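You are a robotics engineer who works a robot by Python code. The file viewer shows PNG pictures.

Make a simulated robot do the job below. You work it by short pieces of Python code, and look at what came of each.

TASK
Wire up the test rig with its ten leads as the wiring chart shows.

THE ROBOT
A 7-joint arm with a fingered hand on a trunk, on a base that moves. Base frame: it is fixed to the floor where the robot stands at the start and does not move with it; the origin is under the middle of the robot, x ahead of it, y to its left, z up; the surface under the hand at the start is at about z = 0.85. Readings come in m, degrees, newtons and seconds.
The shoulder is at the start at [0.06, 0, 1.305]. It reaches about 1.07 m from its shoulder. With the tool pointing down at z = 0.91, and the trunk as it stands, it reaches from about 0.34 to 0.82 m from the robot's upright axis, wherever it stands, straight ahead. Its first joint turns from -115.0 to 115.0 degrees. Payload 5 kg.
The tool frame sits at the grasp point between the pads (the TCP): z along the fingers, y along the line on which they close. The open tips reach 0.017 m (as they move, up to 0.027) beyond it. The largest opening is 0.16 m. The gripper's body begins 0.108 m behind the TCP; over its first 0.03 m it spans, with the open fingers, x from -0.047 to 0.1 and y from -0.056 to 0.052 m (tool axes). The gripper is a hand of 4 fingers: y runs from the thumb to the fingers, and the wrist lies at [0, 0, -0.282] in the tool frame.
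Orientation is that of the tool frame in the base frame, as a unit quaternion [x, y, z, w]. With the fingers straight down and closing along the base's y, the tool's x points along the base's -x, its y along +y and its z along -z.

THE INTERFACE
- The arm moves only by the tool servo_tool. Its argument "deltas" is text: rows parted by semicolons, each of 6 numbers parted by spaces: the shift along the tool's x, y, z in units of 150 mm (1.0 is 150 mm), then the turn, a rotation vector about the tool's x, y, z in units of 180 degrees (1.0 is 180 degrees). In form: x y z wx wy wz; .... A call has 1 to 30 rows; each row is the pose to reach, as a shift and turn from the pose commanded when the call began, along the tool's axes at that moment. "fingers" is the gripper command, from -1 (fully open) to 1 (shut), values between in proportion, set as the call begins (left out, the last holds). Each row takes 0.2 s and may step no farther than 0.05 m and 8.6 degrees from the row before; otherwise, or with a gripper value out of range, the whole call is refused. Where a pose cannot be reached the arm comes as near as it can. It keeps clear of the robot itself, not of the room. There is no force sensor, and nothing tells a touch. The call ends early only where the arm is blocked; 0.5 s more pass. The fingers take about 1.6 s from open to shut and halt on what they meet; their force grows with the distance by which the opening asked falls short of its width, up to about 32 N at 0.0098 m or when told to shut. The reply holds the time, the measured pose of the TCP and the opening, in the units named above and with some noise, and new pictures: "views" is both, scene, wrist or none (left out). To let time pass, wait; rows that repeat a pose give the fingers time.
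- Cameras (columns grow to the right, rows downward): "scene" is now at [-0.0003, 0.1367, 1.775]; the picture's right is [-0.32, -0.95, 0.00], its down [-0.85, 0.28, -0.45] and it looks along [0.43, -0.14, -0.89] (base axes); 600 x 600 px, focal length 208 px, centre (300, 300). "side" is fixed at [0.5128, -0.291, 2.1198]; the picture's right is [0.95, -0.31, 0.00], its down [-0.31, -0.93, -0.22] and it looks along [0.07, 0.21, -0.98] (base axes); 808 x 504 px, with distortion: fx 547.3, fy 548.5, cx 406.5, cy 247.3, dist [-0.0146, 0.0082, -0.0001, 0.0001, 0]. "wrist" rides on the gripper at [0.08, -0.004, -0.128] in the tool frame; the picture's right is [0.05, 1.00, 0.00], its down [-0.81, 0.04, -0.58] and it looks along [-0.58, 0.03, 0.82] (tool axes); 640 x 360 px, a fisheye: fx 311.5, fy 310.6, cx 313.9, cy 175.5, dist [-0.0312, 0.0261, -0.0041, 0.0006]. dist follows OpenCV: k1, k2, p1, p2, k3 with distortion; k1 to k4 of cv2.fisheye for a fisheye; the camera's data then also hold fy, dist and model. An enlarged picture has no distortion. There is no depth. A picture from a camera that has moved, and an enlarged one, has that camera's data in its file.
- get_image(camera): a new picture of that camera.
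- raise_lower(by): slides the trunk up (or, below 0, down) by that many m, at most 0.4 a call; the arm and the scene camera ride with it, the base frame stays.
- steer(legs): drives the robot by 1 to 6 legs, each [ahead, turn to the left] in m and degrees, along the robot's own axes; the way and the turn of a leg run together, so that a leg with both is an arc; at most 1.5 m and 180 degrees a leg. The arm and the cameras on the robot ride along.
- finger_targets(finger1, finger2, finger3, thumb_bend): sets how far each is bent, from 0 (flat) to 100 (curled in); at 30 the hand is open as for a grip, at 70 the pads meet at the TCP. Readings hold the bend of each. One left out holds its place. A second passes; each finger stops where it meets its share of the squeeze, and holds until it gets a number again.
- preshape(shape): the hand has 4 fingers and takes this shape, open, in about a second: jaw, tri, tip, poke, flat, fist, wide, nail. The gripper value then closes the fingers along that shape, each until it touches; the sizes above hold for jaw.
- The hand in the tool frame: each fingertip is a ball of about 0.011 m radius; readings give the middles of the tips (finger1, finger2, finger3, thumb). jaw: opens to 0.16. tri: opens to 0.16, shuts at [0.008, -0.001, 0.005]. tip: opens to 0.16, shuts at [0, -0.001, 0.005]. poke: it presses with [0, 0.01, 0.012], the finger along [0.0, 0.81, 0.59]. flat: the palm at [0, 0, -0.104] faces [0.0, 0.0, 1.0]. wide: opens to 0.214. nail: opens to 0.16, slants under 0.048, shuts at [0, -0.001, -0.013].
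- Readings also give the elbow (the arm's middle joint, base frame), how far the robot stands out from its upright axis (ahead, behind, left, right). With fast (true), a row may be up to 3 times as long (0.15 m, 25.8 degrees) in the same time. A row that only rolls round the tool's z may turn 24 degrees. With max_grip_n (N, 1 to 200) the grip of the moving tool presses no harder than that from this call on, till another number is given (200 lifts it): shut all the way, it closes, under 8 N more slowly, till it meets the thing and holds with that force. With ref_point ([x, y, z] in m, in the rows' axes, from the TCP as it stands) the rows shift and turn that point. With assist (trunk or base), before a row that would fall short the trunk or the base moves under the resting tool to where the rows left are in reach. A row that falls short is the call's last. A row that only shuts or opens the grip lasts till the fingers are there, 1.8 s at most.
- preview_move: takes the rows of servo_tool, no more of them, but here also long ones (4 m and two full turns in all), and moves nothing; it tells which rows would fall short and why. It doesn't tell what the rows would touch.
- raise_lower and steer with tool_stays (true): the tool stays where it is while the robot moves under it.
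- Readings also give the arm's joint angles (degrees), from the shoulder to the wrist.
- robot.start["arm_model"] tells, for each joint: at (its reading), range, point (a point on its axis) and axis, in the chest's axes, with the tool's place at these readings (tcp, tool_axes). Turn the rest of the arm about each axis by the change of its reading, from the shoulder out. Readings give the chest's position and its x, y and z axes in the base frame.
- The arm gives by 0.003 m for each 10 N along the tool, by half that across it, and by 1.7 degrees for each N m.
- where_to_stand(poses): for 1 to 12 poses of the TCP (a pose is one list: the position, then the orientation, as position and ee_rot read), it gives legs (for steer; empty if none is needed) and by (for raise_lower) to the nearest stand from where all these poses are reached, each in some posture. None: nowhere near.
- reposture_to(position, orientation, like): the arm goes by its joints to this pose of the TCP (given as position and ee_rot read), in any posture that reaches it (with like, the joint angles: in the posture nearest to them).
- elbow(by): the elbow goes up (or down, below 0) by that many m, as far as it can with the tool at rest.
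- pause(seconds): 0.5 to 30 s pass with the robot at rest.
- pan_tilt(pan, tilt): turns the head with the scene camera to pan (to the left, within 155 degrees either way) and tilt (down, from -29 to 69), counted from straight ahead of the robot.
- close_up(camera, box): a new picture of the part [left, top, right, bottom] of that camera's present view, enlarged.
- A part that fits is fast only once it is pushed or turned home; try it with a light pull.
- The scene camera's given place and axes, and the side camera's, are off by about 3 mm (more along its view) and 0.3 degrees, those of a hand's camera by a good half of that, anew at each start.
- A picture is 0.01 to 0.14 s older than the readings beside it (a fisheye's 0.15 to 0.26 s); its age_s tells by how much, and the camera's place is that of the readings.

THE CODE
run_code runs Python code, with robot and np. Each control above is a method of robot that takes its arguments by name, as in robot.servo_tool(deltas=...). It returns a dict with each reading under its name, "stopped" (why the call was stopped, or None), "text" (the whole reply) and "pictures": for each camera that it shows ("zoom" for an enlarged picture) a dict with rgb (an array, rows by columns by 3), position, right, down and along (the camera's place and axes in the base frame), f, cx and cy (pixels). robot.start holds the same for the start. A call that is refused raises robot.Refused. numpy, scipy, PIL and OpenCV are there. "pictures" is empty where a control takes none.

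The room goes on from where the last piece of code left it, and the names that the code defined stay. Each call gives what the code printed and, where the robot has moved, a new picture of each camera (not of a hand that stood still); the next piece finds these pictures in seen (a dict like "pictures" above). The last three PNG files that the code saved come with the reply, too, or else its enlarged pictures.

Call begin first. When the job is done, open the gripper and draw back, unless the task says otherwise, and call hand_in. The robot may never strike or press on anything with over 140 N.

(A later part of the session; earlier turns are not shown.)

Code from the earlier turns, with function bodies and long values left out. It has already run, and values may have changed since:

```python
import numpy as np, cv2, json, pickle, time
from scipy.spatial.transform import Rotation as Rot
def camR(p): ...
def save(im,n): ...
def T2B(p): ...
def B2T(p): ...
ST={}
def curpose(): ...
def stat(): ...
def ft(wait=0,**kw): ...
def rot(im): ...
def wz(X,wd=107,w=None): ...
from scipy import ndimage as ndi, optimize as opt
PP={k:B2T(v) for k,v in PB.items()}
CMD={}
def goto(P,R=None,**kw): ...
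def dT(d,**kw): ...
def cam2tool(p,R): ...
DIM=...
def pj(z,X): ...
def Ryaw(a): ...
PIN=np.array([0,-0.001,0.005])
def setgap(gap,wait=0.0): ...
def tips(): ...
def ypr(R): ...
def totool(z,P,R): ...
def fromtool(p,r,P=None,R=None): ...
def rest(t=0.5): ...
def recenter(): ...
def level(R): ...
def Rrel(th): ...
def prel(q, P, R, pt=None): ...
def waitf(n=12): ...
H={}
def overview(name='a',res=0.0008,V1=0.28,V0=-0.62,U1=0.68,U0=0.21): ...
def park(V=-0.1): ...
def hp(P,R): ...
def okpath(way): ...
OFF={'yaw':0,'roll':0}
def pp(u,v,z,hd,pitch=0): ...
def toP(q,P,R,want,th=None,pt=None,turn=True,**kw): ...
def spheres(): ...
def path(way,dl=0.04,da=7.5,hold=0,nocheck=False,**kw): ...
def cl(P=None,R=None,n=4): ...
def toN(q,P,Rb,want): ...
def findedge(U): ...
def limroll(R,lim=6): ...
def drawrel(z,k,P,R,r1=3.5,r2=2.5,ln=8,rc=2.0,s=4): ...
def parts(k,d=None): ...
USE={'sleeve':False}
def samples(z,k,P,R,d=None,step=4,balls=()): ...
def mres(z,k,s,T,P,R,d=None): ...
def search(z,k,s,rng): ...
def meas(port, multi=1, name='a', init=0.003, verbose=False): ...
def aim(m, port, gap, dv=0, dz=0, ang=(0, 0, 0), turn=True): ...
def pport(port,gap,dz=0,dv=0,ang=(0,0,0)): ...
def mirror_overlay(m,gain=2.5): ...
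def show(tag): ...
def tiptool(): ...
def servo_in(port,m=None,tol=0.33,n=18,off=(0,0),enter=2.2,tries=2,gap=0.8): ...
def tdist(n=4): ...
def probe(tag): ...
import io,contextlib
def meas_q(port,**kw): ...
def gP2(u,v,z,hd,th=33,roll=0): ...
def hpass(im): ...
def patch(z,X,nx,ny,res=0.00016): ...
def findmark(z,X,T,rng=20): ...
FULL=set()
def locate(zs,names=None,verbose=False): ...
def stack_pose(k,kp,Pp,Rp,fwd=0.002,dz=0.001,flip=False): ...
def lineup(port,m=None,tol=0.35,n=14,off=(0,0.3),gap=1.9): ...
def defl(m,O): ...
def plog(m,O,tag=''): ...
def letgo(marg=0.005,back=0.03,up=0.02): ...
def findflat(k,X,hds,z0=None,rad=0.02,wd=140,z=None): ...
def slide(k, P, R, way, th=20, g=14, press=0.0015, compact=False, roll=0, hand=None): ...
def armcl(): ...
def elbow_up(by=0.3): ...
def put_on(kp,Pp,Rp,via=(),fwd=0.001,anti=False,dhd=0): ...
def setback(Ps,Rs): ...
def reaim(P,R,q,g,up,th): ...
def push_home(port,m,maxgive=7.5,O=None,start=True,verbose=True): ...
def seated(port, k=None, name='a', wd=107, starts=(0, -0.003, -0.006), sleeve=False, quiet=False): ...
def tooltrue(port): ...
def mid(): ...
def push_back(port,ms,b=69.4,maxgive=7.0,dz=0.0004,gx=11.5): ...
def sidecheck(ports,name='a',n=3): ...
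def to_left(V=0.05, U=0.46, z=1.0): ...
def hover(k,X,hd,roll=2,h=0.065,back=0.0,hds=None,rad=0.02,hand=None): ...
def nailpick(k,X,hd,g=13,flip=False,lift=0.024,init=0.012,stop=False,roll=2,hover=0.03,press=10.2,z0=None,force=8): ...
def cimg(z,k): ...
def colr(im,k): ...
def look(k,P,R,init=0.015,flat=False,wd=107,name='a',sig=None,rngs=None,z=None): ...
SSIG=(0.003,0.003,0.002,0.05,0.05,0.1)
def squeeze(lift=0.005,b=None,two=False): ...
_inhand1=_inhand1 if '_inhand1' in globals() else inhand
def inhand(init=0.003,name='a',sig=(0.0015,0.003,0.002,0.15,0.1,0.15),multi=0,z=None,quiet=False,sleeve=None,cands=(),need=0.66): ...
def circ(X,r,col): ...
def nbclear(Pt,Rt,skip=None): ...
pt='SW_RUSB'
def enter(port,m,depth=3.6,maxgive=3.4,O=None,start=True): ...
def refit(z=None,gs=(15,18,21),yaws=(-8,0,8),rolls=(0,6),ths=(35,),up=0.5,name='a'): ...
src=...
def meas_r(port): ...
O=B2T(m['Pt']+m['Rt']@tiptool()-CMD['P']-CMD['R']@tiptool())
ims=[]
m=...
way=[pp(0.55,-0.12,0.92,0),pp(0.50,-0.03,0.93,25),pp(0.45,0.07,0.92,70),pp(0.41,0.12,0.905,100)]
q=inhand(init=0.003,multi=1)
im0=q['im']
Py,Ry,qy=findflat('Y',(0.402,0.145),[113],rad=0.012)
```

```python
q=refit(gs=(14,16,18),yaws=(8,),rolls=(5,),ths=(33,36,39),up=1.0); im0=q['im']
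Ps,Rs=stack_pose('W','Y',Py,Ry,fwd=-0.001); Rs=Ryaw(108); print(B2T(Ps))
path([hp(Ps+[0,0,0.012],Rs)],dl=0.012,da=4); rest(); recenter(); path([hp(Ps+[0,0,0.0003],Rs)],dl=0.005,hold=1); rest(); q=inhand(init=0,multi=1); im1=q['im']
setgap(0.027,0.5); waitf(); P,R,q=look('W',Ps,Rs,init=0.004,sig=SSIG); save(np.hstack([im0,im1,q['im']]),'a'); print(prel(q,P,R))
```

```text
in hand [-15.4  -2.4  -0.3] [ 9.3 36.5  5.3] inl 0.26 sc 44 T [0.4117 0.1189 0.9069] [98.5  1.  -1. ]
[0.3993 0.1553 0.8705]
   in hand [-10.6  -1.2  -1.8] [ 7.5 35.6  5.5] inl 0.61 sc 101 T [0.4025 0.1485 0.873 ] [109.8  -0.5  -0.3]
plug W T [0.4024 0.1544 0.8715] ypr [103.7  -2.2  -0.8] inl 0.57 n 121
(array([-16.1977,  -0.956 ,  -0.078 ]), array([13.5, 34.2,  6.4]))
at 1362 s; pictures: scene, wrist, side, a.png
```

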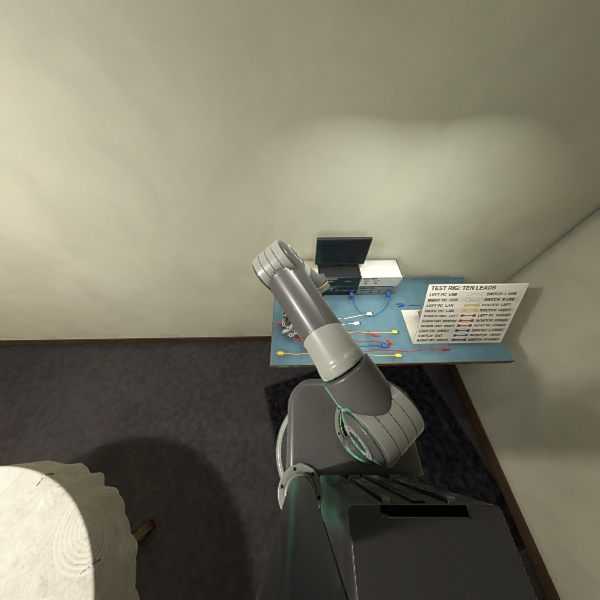

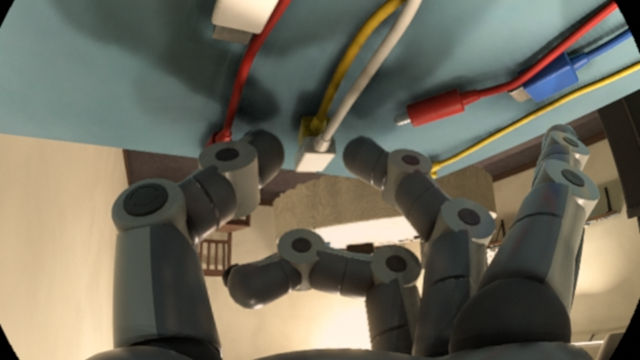

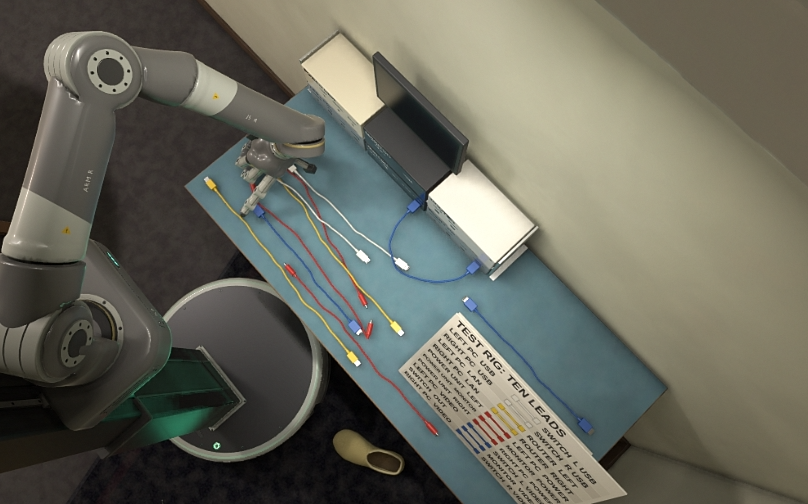

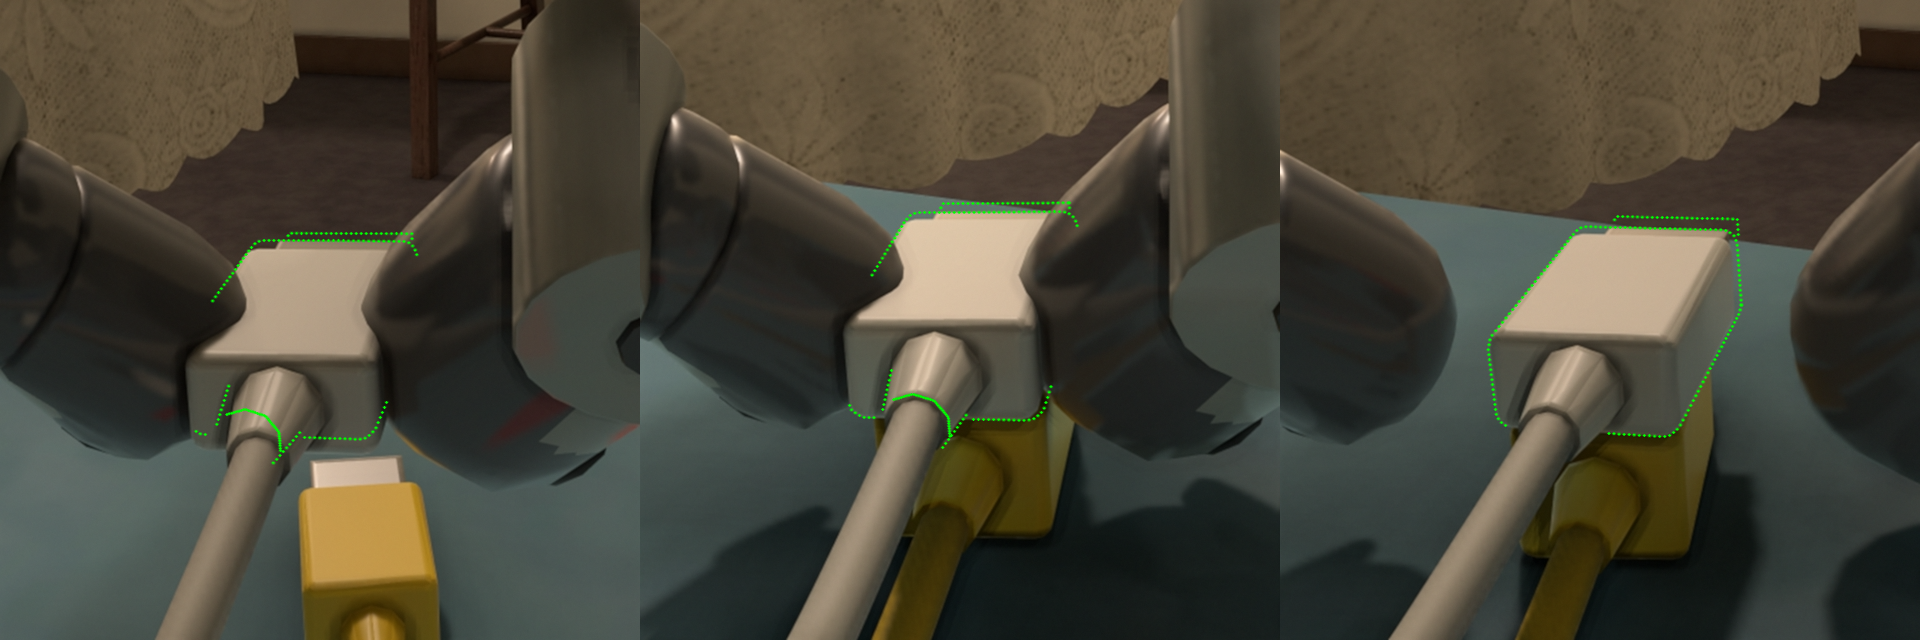

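```python
s8=open('lib8.py').read(); a=s8.index('def samples'); b=s8.index('def feat')
src=s8[a:b].replace('def samples','def _samples0').replace("keep&=~((j==1)&ins(0,4))","keep&=~((j==1)&ins(0,2.0 if k=='W' else 4))").replace("if cx>0:","if cx>0 or k=='W':")
open('lib51.py','w').write(src); exec(src)
P,R,q=look('W',T2B([0.402,0.154,0.870]),Ryaw(103.7),init=0.003,sig=SSIG); im0=q['im']
OFF.update(yaw=0,roll=0); H['k']='W'
toP(q,P,R,[-16,0,4],th=36,dl=0.006,da=3); rest(); P,R,q=look('W',P,R,init=0.003,sig=SSIG)
reaim(P,R,q,34.8,0.2,36); print(cl()); save(np.hstack([im0,H['im0']]),'a')
```

```text
plug W T [0.4018 0.154  0.8708] ypr [105.4   0.1   0.3] inl 0.84 n 139
plug W T [0.4005 0.1563 0.8706] ypr [105.4  -0.3  -0.2] inl 0.85 n 148
plug W T [0.4008 0.1553 0.8703] ypr [105.3  -0.2  -0.1] inl 0.88 n 143
(array([-34.7955,  -0.9061,  -0.209 ]), array([ 0.1, 35.9,  0.3]))
[(5.5, 'f2', 'table'), (6.2, 'th', 'table'), (7.2, 'f1', 'table'), (57.2, 'f3', 'table')]
at 1366 s; pictures: scene, wrist, side, a.png
```

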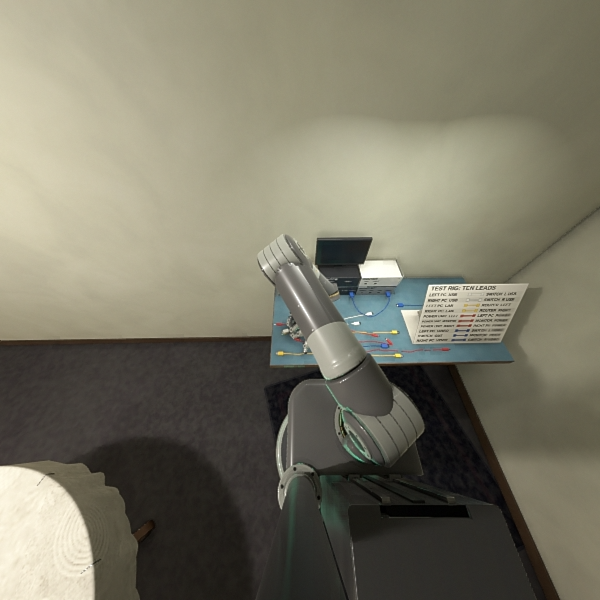

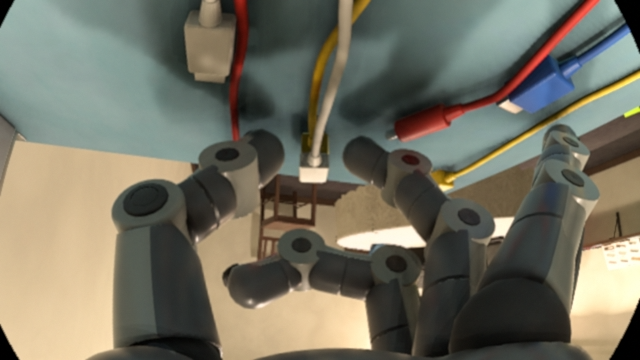

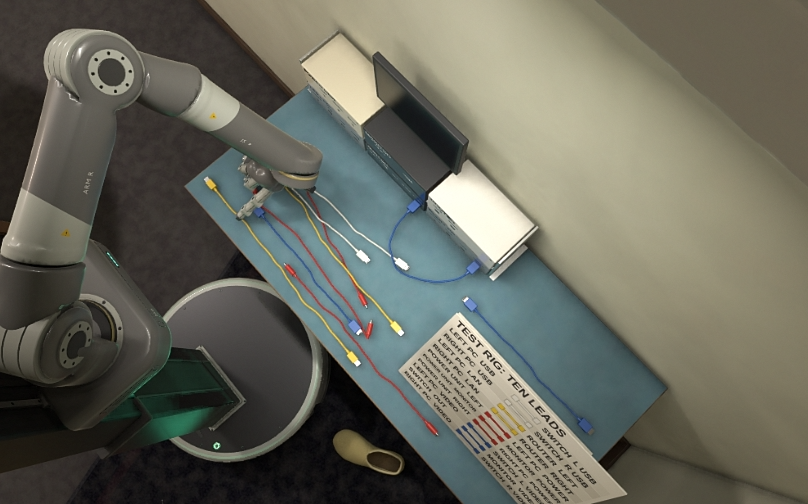

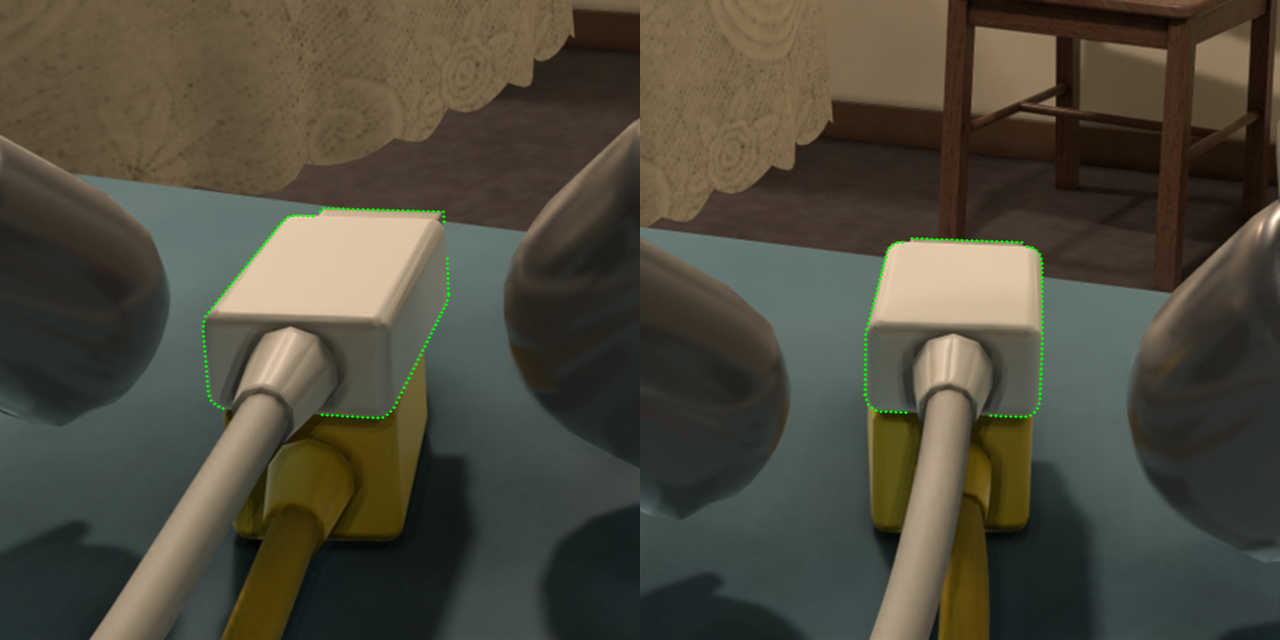

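```python
ims=[]
def snap(tag):
    a,b=tips(); z=wz(curpose()[0]+H['R'][:,0]*0.012,107); print(tag,ST['bend'],'d %.1f'%(np.linalg.norm(a-b)*1000),(a*1000).round(1),(b*1000).round(1)); ims.append(rot(z['rgb'])); return z
H['R']=Ryaw(105.3)
ft(0.5,finger2=66.5,thumb_bend=66.5); ft(0.5,finger2=68.5,thumb_bend=68.5); snap('68.5')
ft(0.5,finger2=70,thumb_bend=70); rest(); snap('70')
dT([0,0,0.007],dl=0.003,hold=1); rest(1); z=snap('lifted'); save(np.hstack(ims),'a')
```

```text
68.5 [0.0, 68.0, 100.0, 68.0] d 32.7 [-0.8 15.7  6.9] [ -0.5 -16.9   4.1]
70 [0.0, 69.0, 100.0, 70.0] d 25.6 [-0.4 12.3  6.4] [  0.1 -13.1   3.5]
lifted [0.0, 69.0, 100.0, 70.0] d 25.6 [-0.4 12.3  6.4] [  0.1 -13.1   3.5]
at 1373 s; pictures: scene, wrist, side, a.png
```

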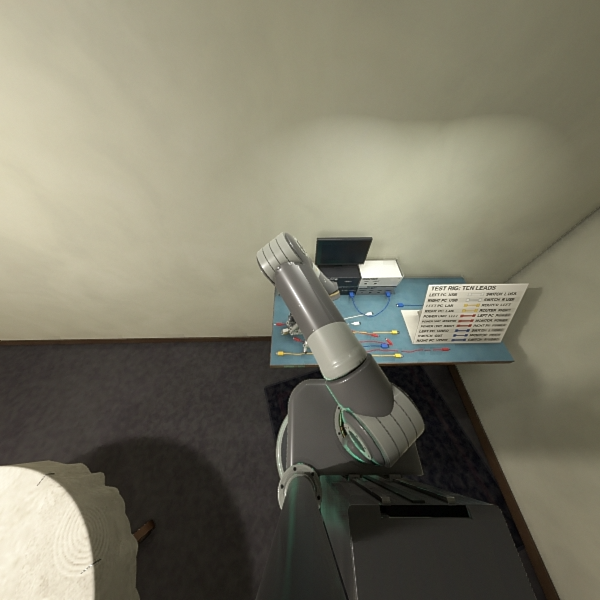

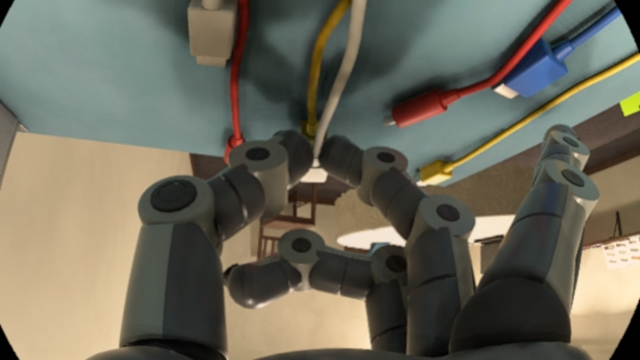

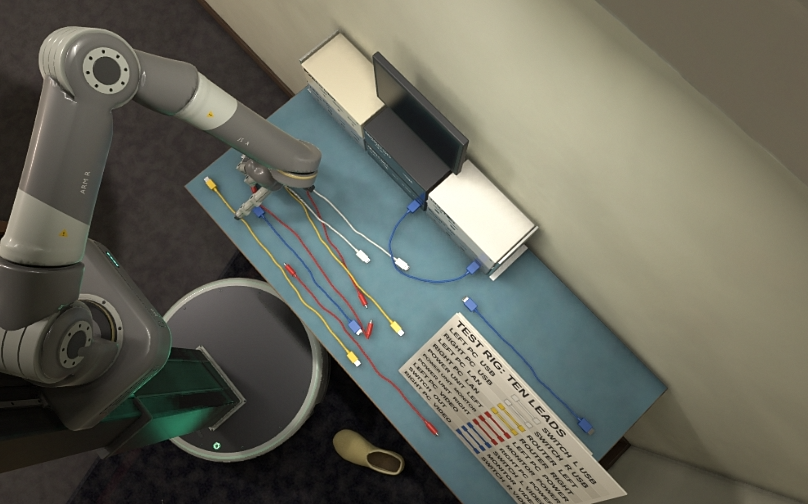

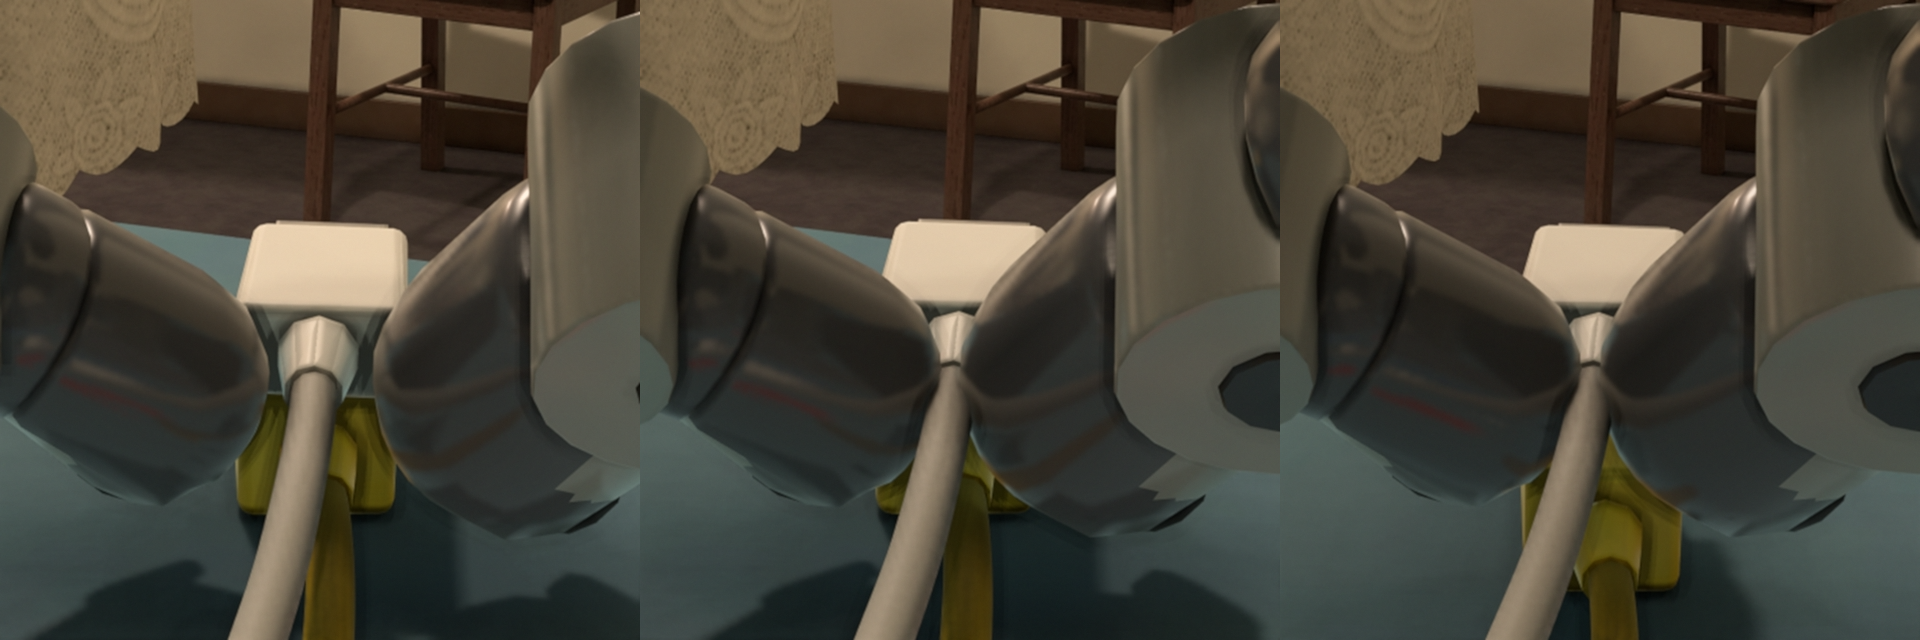

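```python
src='''
def fingermask(z,r=(0.0106,0.0108)):
    Pt,Rt=cam2tool(z['position'],camR(z)); a,b=tips(); M=np.zeros(z['rgb'].shape[:2],np.uint8)
    for c,d,rr in ((a,np.array([0,0.0167,-0.022]),r[0]),(b,np.array([0,-0.014,-0.021]),r[1])):
        for t in np.linspace(0,1.2,13):
            X=Pt+Rt@(c+d*t); u=pj(z,X[None])[0]; cv2.circle(M,(int(u[0]),int(u[1])),int(rr/((X-z['position'])@z['along'])*z['f']),1,-1)
    return M
def fit_sleeve(z,k,P,R,piv,gp,sp=(0.0006,0.0012,0.0012),sr=(0.05,0.1,0.15),rngs=(14,8,5,3,3),R0=None):
    # piv: where the point gp behind the shoulder is expected
    M=fingermask(z); R0=R.copy() if R0 is None else R0; sp=np.array(sp); sr=np.array(sr); off=np.array([gp,0,0])
    if k=='R': sr=sr*[0.02,1,1]
    def pose(x): Rx=R0@Rot.from_rotvec(x[3:]).as_matrix(); return piv+R0@x[:3]+Rx@off,Rx
    x=np.r_[R0.T@(P-R@off-piv),Rot.from_matrix(R0.T@R).as_rotvec()]
    def smp(P,R):
        USE['sleeve']=True
        try: s=samples(z,k,P,R,step=2.5)
        finally: USE['sleeve']=False
        u=np.round(s['U']).astype(int); kp=(M[u[:,1],u[:,0]]==0)&(s['j']!=2)
        X=np.vstack(parts(k))[s['a']]; kp&=~((s['j']==0)&(X[:,2]<-0.001)&(X[:,0]<-0.015))
        return {n:v[kp] for n,v in s.items()}
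    for rng in rngs:
        s=smp(*pose(x)); T,w=search(z,k,s,rng); sg=max(0.6,rng/6)
        def f(x):
            r=mres(z,k,s,T,*pose(x))/sg; return np.r_[w*np.sign(r)*np.sqrt(np.log1p(r*r))*0.5,x[:3]/sp,x[3:]/sr]
        o=opt.least_squares(f,x,x_scale=[1e-3]*3+[0.05]*3,max_nfev=15); x=o.x
    P,R=pose(x); s=smp(P,R); T,w=search(z,k,s,3); r=((T-s['U'])*s['N']).sum(1)
    q=dict(inl=float(((np.abs(r)<1.5)&(w>0.25)).mean()),sc=float((w*np.exp(-0.5*r*r)).sum()-0.5*((x[:3]/sp)**2).sum()),z=z,n=len(r))
    im=z['rgb'].copy()
    for u in s['U']: cv2.circle(im,(int(round(u[0]*16)),int(round(u[1]*16))),12,(0,255,0),-1,cv2.LINE_AA,4)
    q['im']=rot(im); return P,R,q
_inhand2=_inhand2 if '_inhand2' in globals() else inhand
def inhand(init=0.003,name='a',multi=0,z=None,quiet=False,**kw):
    if not H.get('sleeve'): return _inhand2(init=init,name=name,multi=multi,z=z,quiet=quiet,**kw)
    k=H['k']; P,R=fromtool(H['pt'],H['rt']); gp=H['sleeve']/1000
    if z is None: z=wz(P-R[:,0]*0.02,107)
    Pt,Rt=cam2tool(z['position'],camR(z)); P,R=fromtool(H['pt'],H['rt'],Pt,Rt); a,b=tips(); piv=Pt+Rt@np.array([0,(a[1]+b[1])/2,0.005]); best=None
    R0=Rt@H['rt0']; st=[(0,0),(0,1.5),(0,-1.5),(2.5,0),(-2.5,0),(0,3.5),(0,-3.5),(5,0),(-5,0),(3,3),(-3,3),(3,-3),(-3,-3),(0,7),(0,-7),(9,0),(-9,0)]
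    for i,(y,p) in enumerate(st):
        R1=R@Rot.from_euler('ZY',[y,p],degrees=True).as_matrix(); P1=P+(R1-R)@[gp,0,0]
        P1,R1,q=fit_sleeve(z,k,P1,R1,piv,gp,R0=R0,rngs=(14,8,5,3,3) if i==0 else (8,5,3,3))
        if best is None or q['sc']>best[2]['sc']: best=(P1,R1,q)
        if best[2]['inl']>0.75 and i>=(0,4,12)[multi]: break
    P,R,q=best
    if k=='R': R=level(R)
    H['pt'],H['rt']=totool(z,P,R); H['q']=q; H['P'],H['R']=P,R
    if name: save(q['im'],name)
    if not quiet: print('   in hand',prel(q,P,R)[0].round(1),prel(q,P,R)[1],'inl %.2f sc %d n %d'%(q['inl'],q['sc'],q['n']),'T',B2T(P),ypr(R).round(1))
    return q
'''
open('lib52.py','w').write(src); exec(src)
H['sleeve']=35.6; H['rt0']=H['rt'].copy()
q=inhand(multi=2); q=inhand(multi=1)
save(cv2.resize(q['im'][170:460,170:460],None,fx=2.5,fy=2.5,interpolation=cv2.INTER_CUBIC),'a')
```

```text
in hand [-35.5  -1.   -0.4] [ 0.5 37.  -0.1] inl 0.66 sc 70 n 151 T [0.3997 0.1562 0.8775] [105.    1.    0.3]
   in hand [-35.5  -1.   -0.4] [ 0.5 37.  -0.1] inl 0.65 sc 69 n 152 T [0.3997 0.1562 0.8775] [105.    1.    0.3]
at 1373 s; pictures: a.png
```

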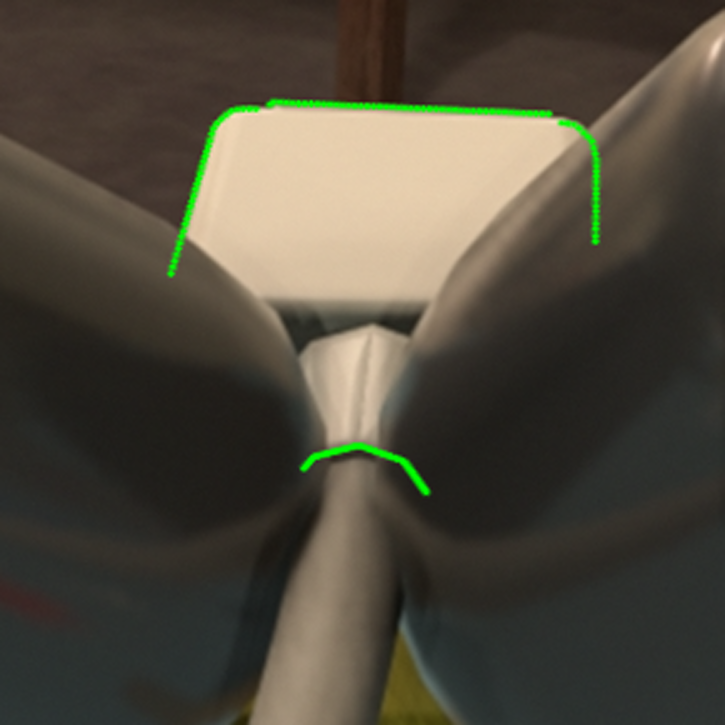

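```python
src=open('lib52.py').read().replace("r=(0.0106,0.0108)","r=(0.0116,0.0126)"); open('lib52.py','w').write(src); exec(src)
q=inhand(multi=1); print(nbclear(*pport(pt,-9)))
way=[pp(0.40,0.155,0.905,100),pp(0.45,0.08,0.93,60),pp(0.50,-0.03,0.93,20),pp(0.56,-0.14,0.91,0),pport(pt,22,6)]
print(okpath(way)); path(way,dl=0.02,da=4); rest(); recenter()
m=meas(pt,multi=1); goto(*aim(m,pt,8,dz=0.4),dl=0.008,hold=1); rest(); m=meas(pt,multi=1); print(tips())
```

```text
in hand [-35.4  -1.   -0.4] [ 0.5 37.  -0. ] inl 0.92 sc 68 n 105 T [0.3997 0.1561 0.8776] [105.    1.    0.2]
[(np.float64(7.1), 'th', 'SW_RVIDEO'), (np.float64(32.0), 'f2', 'SW_RVIDEO'), (np.float64(42.3), 'f3', 'SW_RVIDEO')]
True
SW_RUSB tip [-19.4  -1.8   7.5] sh [-28.1  -1.6   7.4] ypr [-1.3 -0.8 -0.2] | hand [-35.6  -1.1  -0.5] [ 2.3 36.1  0.1] inl 0.68 n 25 e 2.2
SW_RUSB tip [-8.8 -0.8  4.4] sh [-17.5  -0.6   3.8] ypr [-1.5 -4.  -0.3] | hand [-35.6  -1.1  -0.5] [ 3.3 32.3  0.4] inl 0.66 n 22 e 3.3
(array([0.0003, 0.0125, 0.007 ]), array([ 0.0001, -0.0131,  0.0035]))
at 1382 s; pictures: scene, wrist, side, a.png
```

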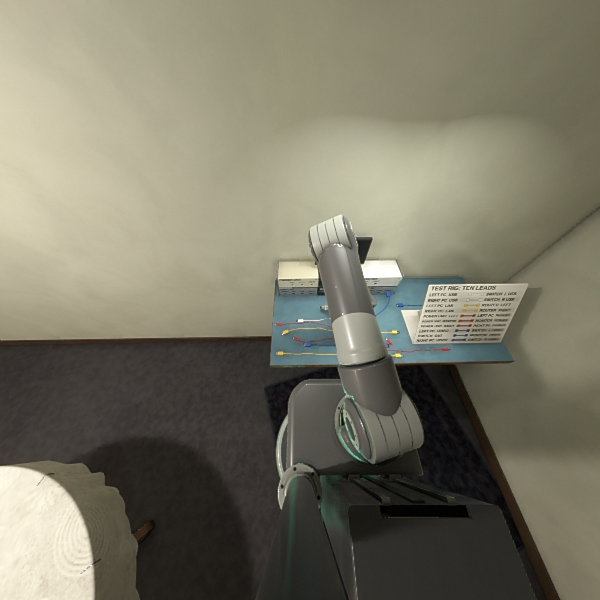

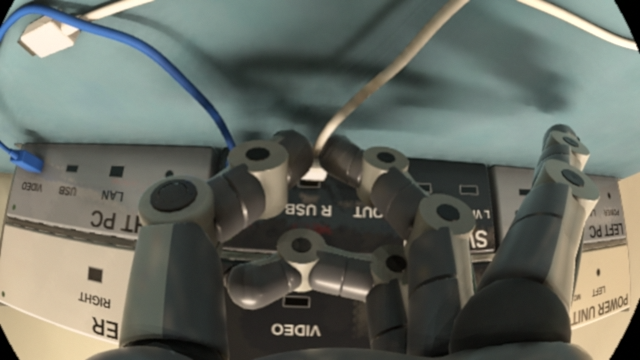

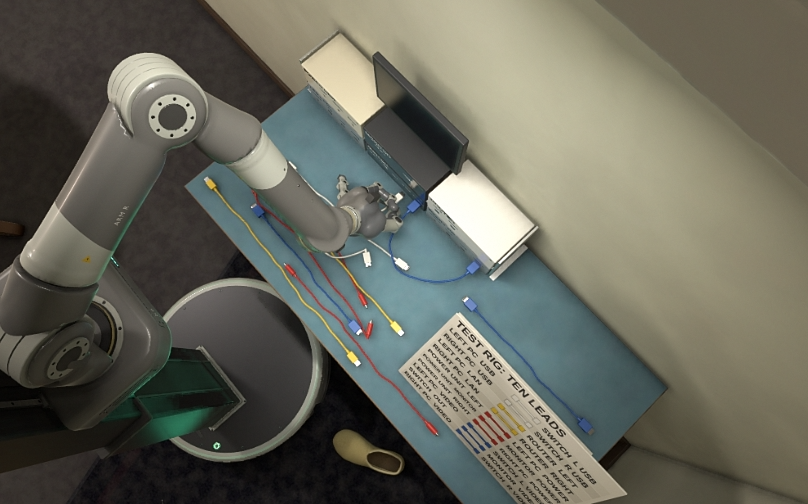

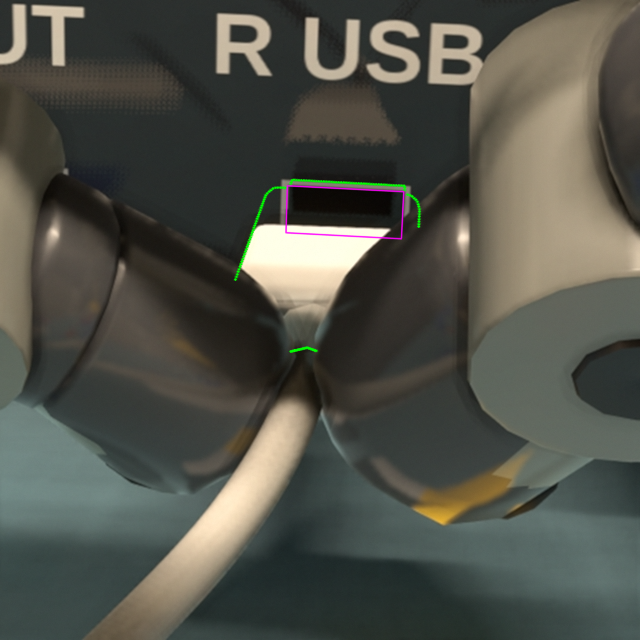

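```python
src=open('lib51.py').read().replace("if cx>0 or k=='W':","if cx>0 or (k=='W' and not USE.get('body')):"); open('lib51.py','w').write(src); exec(src)
src=open('lib52.py').read()
src=src.replace("USE['sleeve']=True\n","USE['sleeve']=USE['body']=True\n").replace("finally: USE['sleeve']=False","finally: USE['sleeve']=USE['body']=False").replace("&(s['j']!=2)","&(s['j']!=2)&(s['j']!=1)")
src=src.replace("    im=z['rgb'].copy()\n","""    c=cimg(z,k); b0=s['j']==0; g=lambda d: cv2.remap(c,*(s['U'][b0]+s['N'][b0]*d).astype(np.float32).T[:,None,:],cv2.INTER_LINEAR)[0]
    q['reg']=float(np.mean(np.minimum(g(-5),g(-11))-g(7))) if b0.any() else -99; q['sc']+=1.0*q['reg']
    im=z['rgb'].copy()
""").replace("R0=Rt@H['rt0']; st=[","R0=Rt@H['rt0']; P00,R00=P,R; st=[(None,None),").replace("        R1=R@Rot.from_euler('ZY',[y,p],degrees=True).as_matrix(); P1=P+(R1-R)@[gp,0,0]\n","""        if y is None: R1=R0; P1=piv+R0@[gp,0,0]
        else: R1=R@Rot.from_euler('ZY',[y,p],degrees=True).as_matrix(); P1=P+(R1-R)@[gp,0,0]
""").replace("if i==0 else","if i<=1 else").replace("(0,4,12)[multi]","(1,5,13)[multi]")
open('lib52.py','w').write(src); exec(src)
m=meas(pt,multi=1); print(m['q']['reg']); m=meas(pt,multi=0)
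save(cv2.resize(m['im'][130:440,160:470],None,fx=2.5,fy=2.5,interpolation=cv2.INTER_CUBIC),'a')
```

```text
SW_RUSB tip [-8.7  0.8 -0.6] sh [-17.4   0.7  -0.2] ypr [ 0.6  2.5 -0.8] | hand [-35.6  -1.1  -0.4] [ 1.2 38.8  0.6] inl 0.85 n 22 e 3.3
78.98069763183594
SW_RUSB tip [-8.7  0.7 -0.7] sh [-17.4   0.7  -0.3] ypr [ 0.6  2.6 -0.8] | hand [-35.6  -1.1  -0.4] [ 1.3 38.9  0.6] inl 0.87 n 22 e 3.3
at 1382 s; pictures: a.png
```

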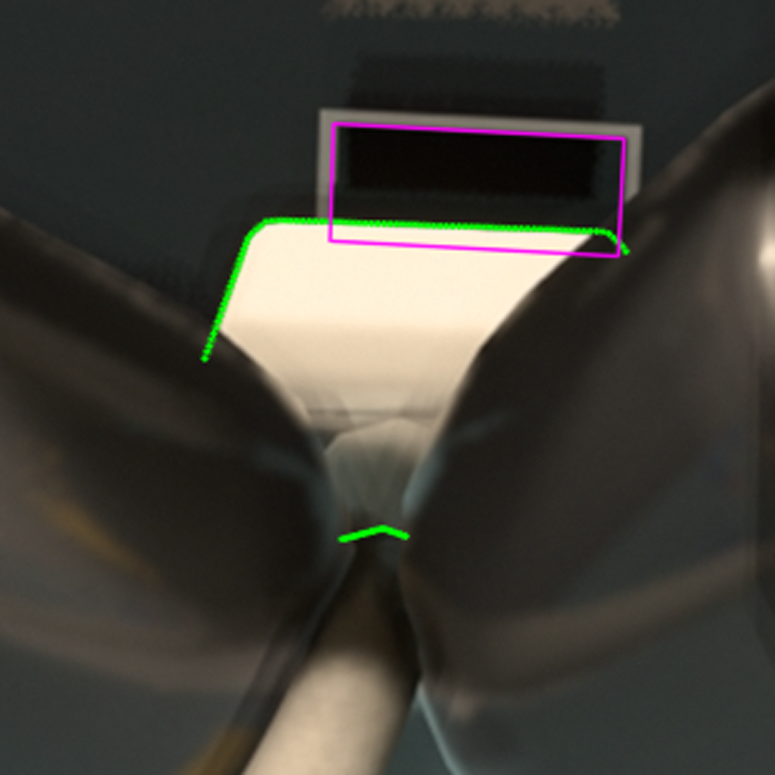

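```python
src='''
def push_sleeve(port,m,maxgive=6.8,O=None,start=True,step=0.0018):
    O=m['O'] if O is None else O; k=H['k']; L=DIM[k]['L']; X=PP[port]; y0=m['ypr'].copy(); ims=[m['im']]; why='steps'
    for i in range(20):
        dT([((1.8-m['tip'][0])/1000 if (i==0 and start) else step),0,0],dl=0.01,hold=1,nocheck=True); rest(); m=meas_q(port,multi=0,init=0)
        d=defl(m,O); p=(B2T(m['Pt']+m['Rt']@PIN)-X)*1000; a,b=tips()
        print('  pinch',p.round(1),'give',d.round(1),'tip',m['tip'].round(1),'ypr',m['ypr'].round(0),'d %.1f inl %.2f'%(np.linalg.norm(a-b)*1000,m['q']['inl']))
        if i==2: ims.append(m['im'])
        if d[0]<-maxgive: why='full force'; break
        if np.abs(m['ypr']-y0)[:2].max()>7: why='buckling'; break
        if np.linalg.norm(a-b)>0.0335: why='fingers spread'; break
        if p[0]<-(L+DIM[k]['l']+7.2) and d[0]<-4.2: why='blocked at the rim'; break
    ims.append(m['im']); print(why)
    dT(d/1000*[0.9,0.8,0.8],hold=1,dl=0.003,nocheck=True); rest(); m=meas_q(port,multi=0,init=0); p=(B2T(m['Pt']+m['Rt']@PIN)-X)*1000
    print('relaxed',p.round(1),defl(m,O).round(1),m['tip'].round(1),m['ypr'].round(0)); m['O']=O; m['p']=p; m['why']=why; m['ims']=[x[100:500,120:520] for x in ims]; save(np.hstack(m['ims']),'a'); return m
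'''
open('lib53.py','w').write(src); exec(src)
goto(*aim(m,pt,5,dv=0.0,dz=0.3,ang=(0,0.5,0)),dl=0.006,hold=1); rest()
m=lineup(pt,off=(0.0,0.3),tol=0.45); m=push_sleeve(pt,m)
```

```text
lineup 2 [[-4.4, -0.1, -0.9], [-2.1, -0.0, 0.0]] [ 0.2  0.2 -0.2]
  pinch [-43.7  -1.1   0.1] give [-1.3  0.1 -0. ] tip [0.6 0.1 0.5] ypr [ 0. -0. -0.] d 23.7 inl 0.94
  pinch [-42.4  -1.2   0.3] give [-1.9 -0.   0.2] tip [1.9 0.1 0.3] ypr [ 0.  0. -0.] d 23.7 inl 0.93
  pinch [-41.8  -1.6   0.3] give [-3.  -0.4  0.1] tip [2.5 0.2 0.2] ypr [1. 0. 0.] d 23.7 inl 0.93
  pinch [-40.8  -1.2   0.1] give [-3.9 -0.  -0.1] tip [3.4 0.3 0.2] ypr [0. 0. 0.] d 25.5 inl 0.84
  pinch [-40.3  -1.6  -0.2] give [-5.1 -0.4 -0.5] tip [ 3.9  0.2 -0.2] ypr [ 3.  1. -1.] d 24.8 inl 0.88
  pinch [-39.6  -1.4  -0.5] give [-6.2 -0.2 -0.9] tip [ 4.5  0.3 -0.3] ypr [ 3.  1. -1.] d 24.8 inl 0.89
  pinch [-36.6  -0.9  -0.5] give [-5.   0.3 -0.8] tip [7.7 0.  0.5] ypr [ 1. -3. -1.] d 24.8 inl 0.92
  pinch [-35.5  -1.1   0.2] give [-5.8  0.2 -0.1] tip [ 8.6 -0.   0.5] ypr [ 1. -2. -1.] d 24.8 inl 0.92
  pinch [-34.1  -1.8   0.1] give [-6.1 -0.6 -0.3] tip [10.1  0.2 -0.4] ypr [ 1.  1. -1.] d 25.9 inl 0.98
  pinch [-33.8  -1.6   0.5] give [-7.6 -0.3  0.1] tip [10.4 -0.1 -0.2] ypr [-1.  0. -2.] d 24.4 inl 0.80
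full force
relaxed [-34.6  -2.    0.8] [-1.5 -0.4  0.5] [ 9.7 -0.1 -0. ] [-0.  0. -2.]
at 1396 s; pictures: scene, wrist, side, a.png
```

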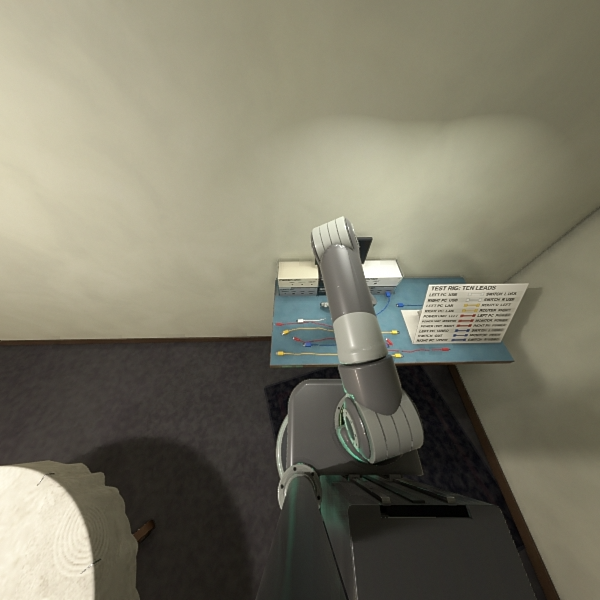

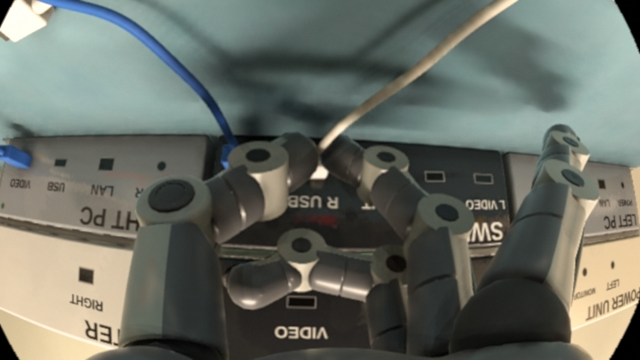

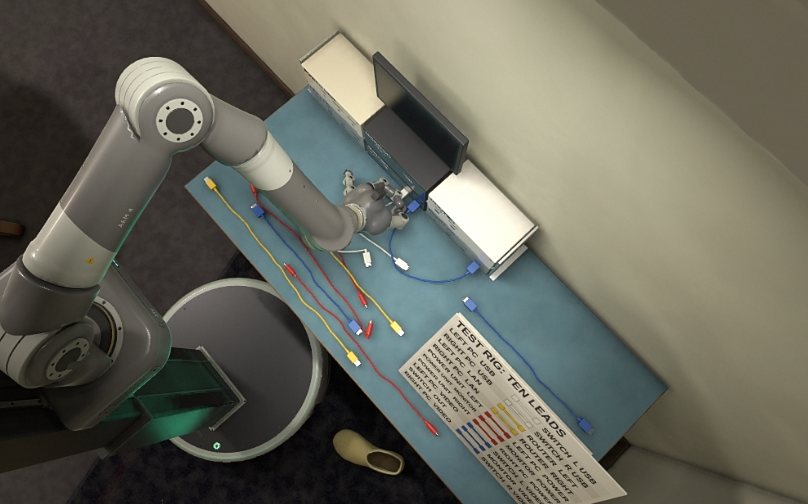

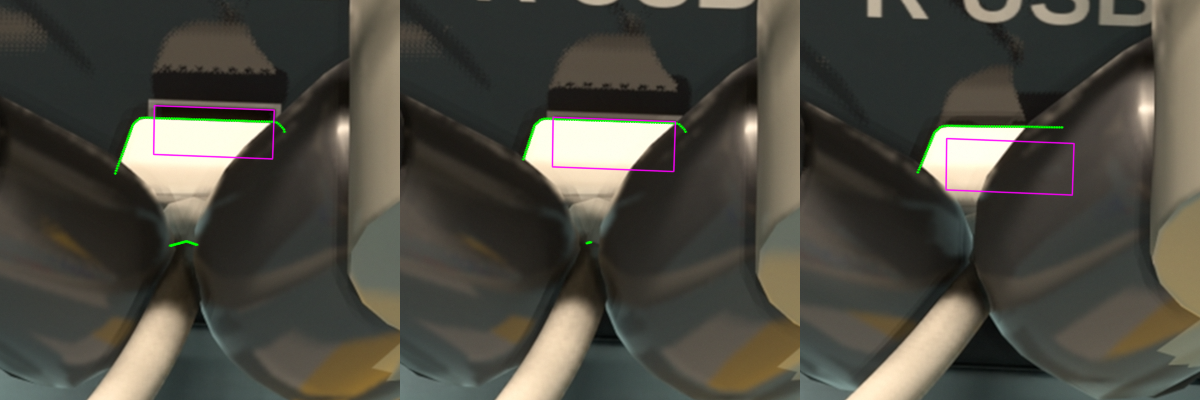

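```python
src='''
def leave(port,look=True):
    FULL.add(port); setgap(0.013,0.5); H['sleeve']=0; dT([-0.003,0,0.017],dl=0.006); setgap(0.03,0.5); rest()
    ms=seated(port,name=None,starts=(0,-0.003)) if look else None
    dT([-0.02,0,0.05],dl=0.02); return ms
'''
open('lib54.py','w').write(src); exec(src)
ms=leave(pt); park(); ps=overview('b'); sidecheck(['SW_RUSB','SW_RVIDEO']); save(ms['im'][120:520,120:520],'c')
```

```text
SW_RUSB shoulder [-0.9 -0.2  0.7] [ 0.  -0.3 -1.8] hand [-35.6  -1.8  17.5   1.4  38.3   2.4] inl 0.81
at 1407 s; pictures: scene, wrist, side, b.png, a.png, c.png
```

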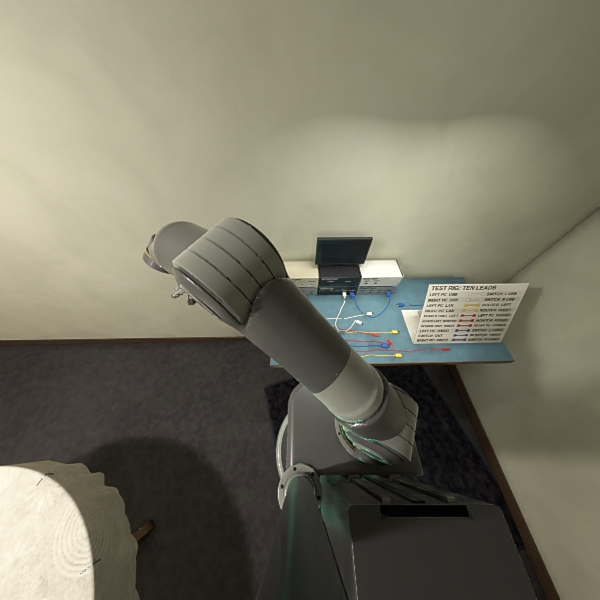

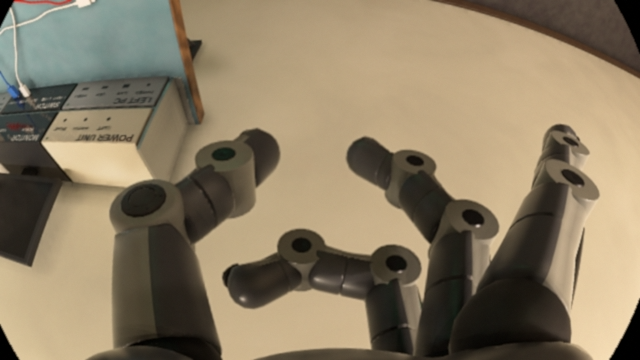

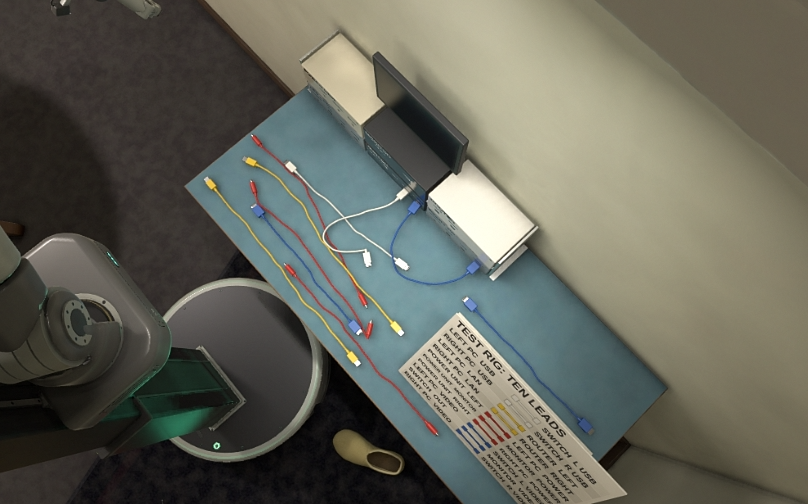

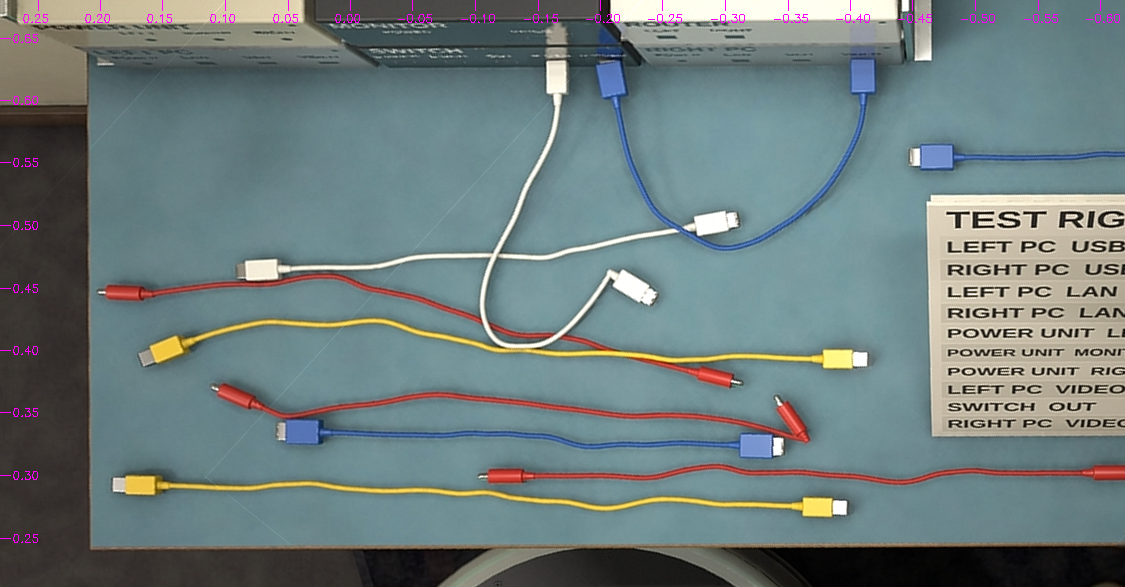

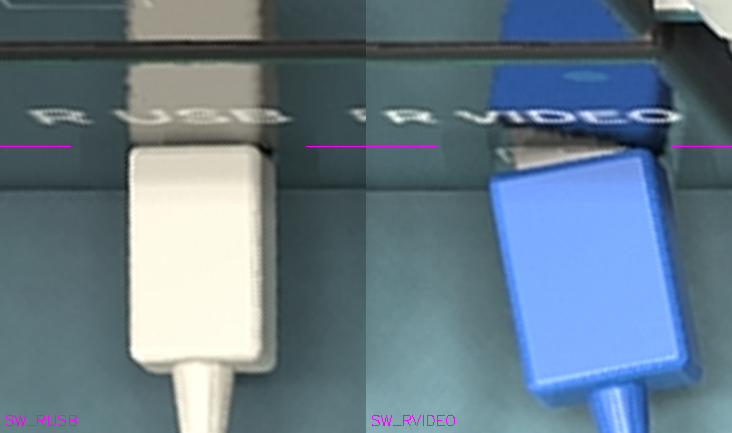

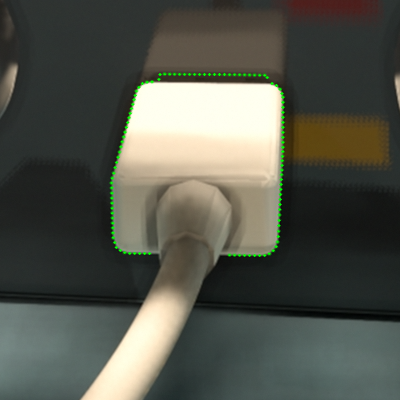

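```python
import os, glob
import re
def libsrc():
    fs=sorted(glob.glob('/workdir/runs/start0/lib*.py'), key=os.path.getmtime)
    import ast
    D={}
    for f in fs:
        s=open(f).read()
        try: t=ast.parse(s)
        except Exception as e: print('bad',f); continue
        for n in t.body:
            if isinstance(n,ast.FunctionDef):
                D[n.name]=(os.path.basename(f),ast.get_source_segment(s,n))
    return D
SRC=libsrc()
print(len(SRC),sum(len(v[1]) for v in SRC.values()))
print({k:v[0][3:-3] for k,v in SRC.items()})
def show(*names):
    for n in names:
        print(SRC[n][1] if n in SRC else '?? '+n)
```

```text
140 52166
{'camR': '', 'ray': '', 'proj': '', 'onplane': '', 'onz': '', 'tri': '', 'save': '', 'zoom': '', 'setA': '2', 'T2B': '2', 'B2T': '2', 'rectify': '2', 'topview': '2', 'upd': '3', 'fk': '3', 'curpose': '3', 'RT': '4', 'rows_for': '4', 'fmt': '4', 'path': '25', 'goto': '7', 'gT': '4', 'preview': '4', 'stat': '4', 'boxat': '4', 'img': '4', 'findport': '5', 'movecam': '6', 'setcam': '6', 'pnp': '6', 'sync': '7', 'dT': '7', 'err': '7', 'wristcam': '7', 'locate': '31', 'cam2tool': '7', 'rbox': '8', 'rings': '8', 'parts': '28', 'pj': '8', 'samples': '28', 'feat': '8', 'colr': '44', 'search': '28', 'mres': '28', 'fitplug': '8', 'overlay': '8', 'Ryaw': '8', 'initmask': '8', 'bend_for': '9', 'hand_ready': '14', 'setgap': '9', 'tips': '9', 'pin2tcp': '9', 'heading': '9', 'ypr': '9', 'ballsB': '22', 'totool': '9', 'fromtool': '9', 'look': '44', 'grasp_pose': '9', 'pinrel': '10', 'toplug': '10', 'rest': '10', 'gval': '11', 'rel': '11', 'torel': '11', 'ik': '12', 'carry': '12', 'recenter': '12', 'level': '13', 'Rrel': '13', 'prel': '13', 'toP': '24', 'waitf': '14', 'overview': '15', 'park': '15', 'nail_ready': '16', 'nailpick': '43', 'Rplug':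 '17', 'hp': '17', 'edge_pose': '26', 'release_nail': '17', 'lowest': '18', 'truecam': '18', 'portzooms': '18', 'fkq': '19', 'repost': '19', 'okpath': '19', 'regrasp': '27', 'pinch': '24', 'Roff': '21', 'cimg': '44', 'score': '22', 'inhand': '52', 'safe_roll': '23', 'place_edge': '26', 'spheres': '25', 'dbox': '25', 'clearance': '25', 'check': '25', 'cl': '25', 'findflat': '36', 'findedge': '26', 'limroll': '27', 'meas': '29', 'aim': '29', 'pport': '29', 'tiptool': '30', 'servo_in': '30', 'hpass': '31', 'patch': '31', 'findmark': '31', 'stack_pose': '32', 'lineup': '33', 'defl': '33', 'plog': '33', 'letgo': '34', 'seated': '40', 'put_on': '37', 'slide': '35', 'armcl': '37', 'elbow_up': '37', 'squeeze': '45', 'push_home': '39', 'tooltrue': '41', 'mid': '41', 'push_back': '41', 'sidecheck': '42', 'to_left': '43', 'hover': '43', 'nbclear': '47', 'enter': '48', 'refit': '49', 'meas_r': '50', '_samples0': '51', 'fingermask': '52', 'fit_sleeve': '52', 'push_sleeve': '53', 'leave': '54'}
at 1407 s; pictures: none, as the robot has not moved
```

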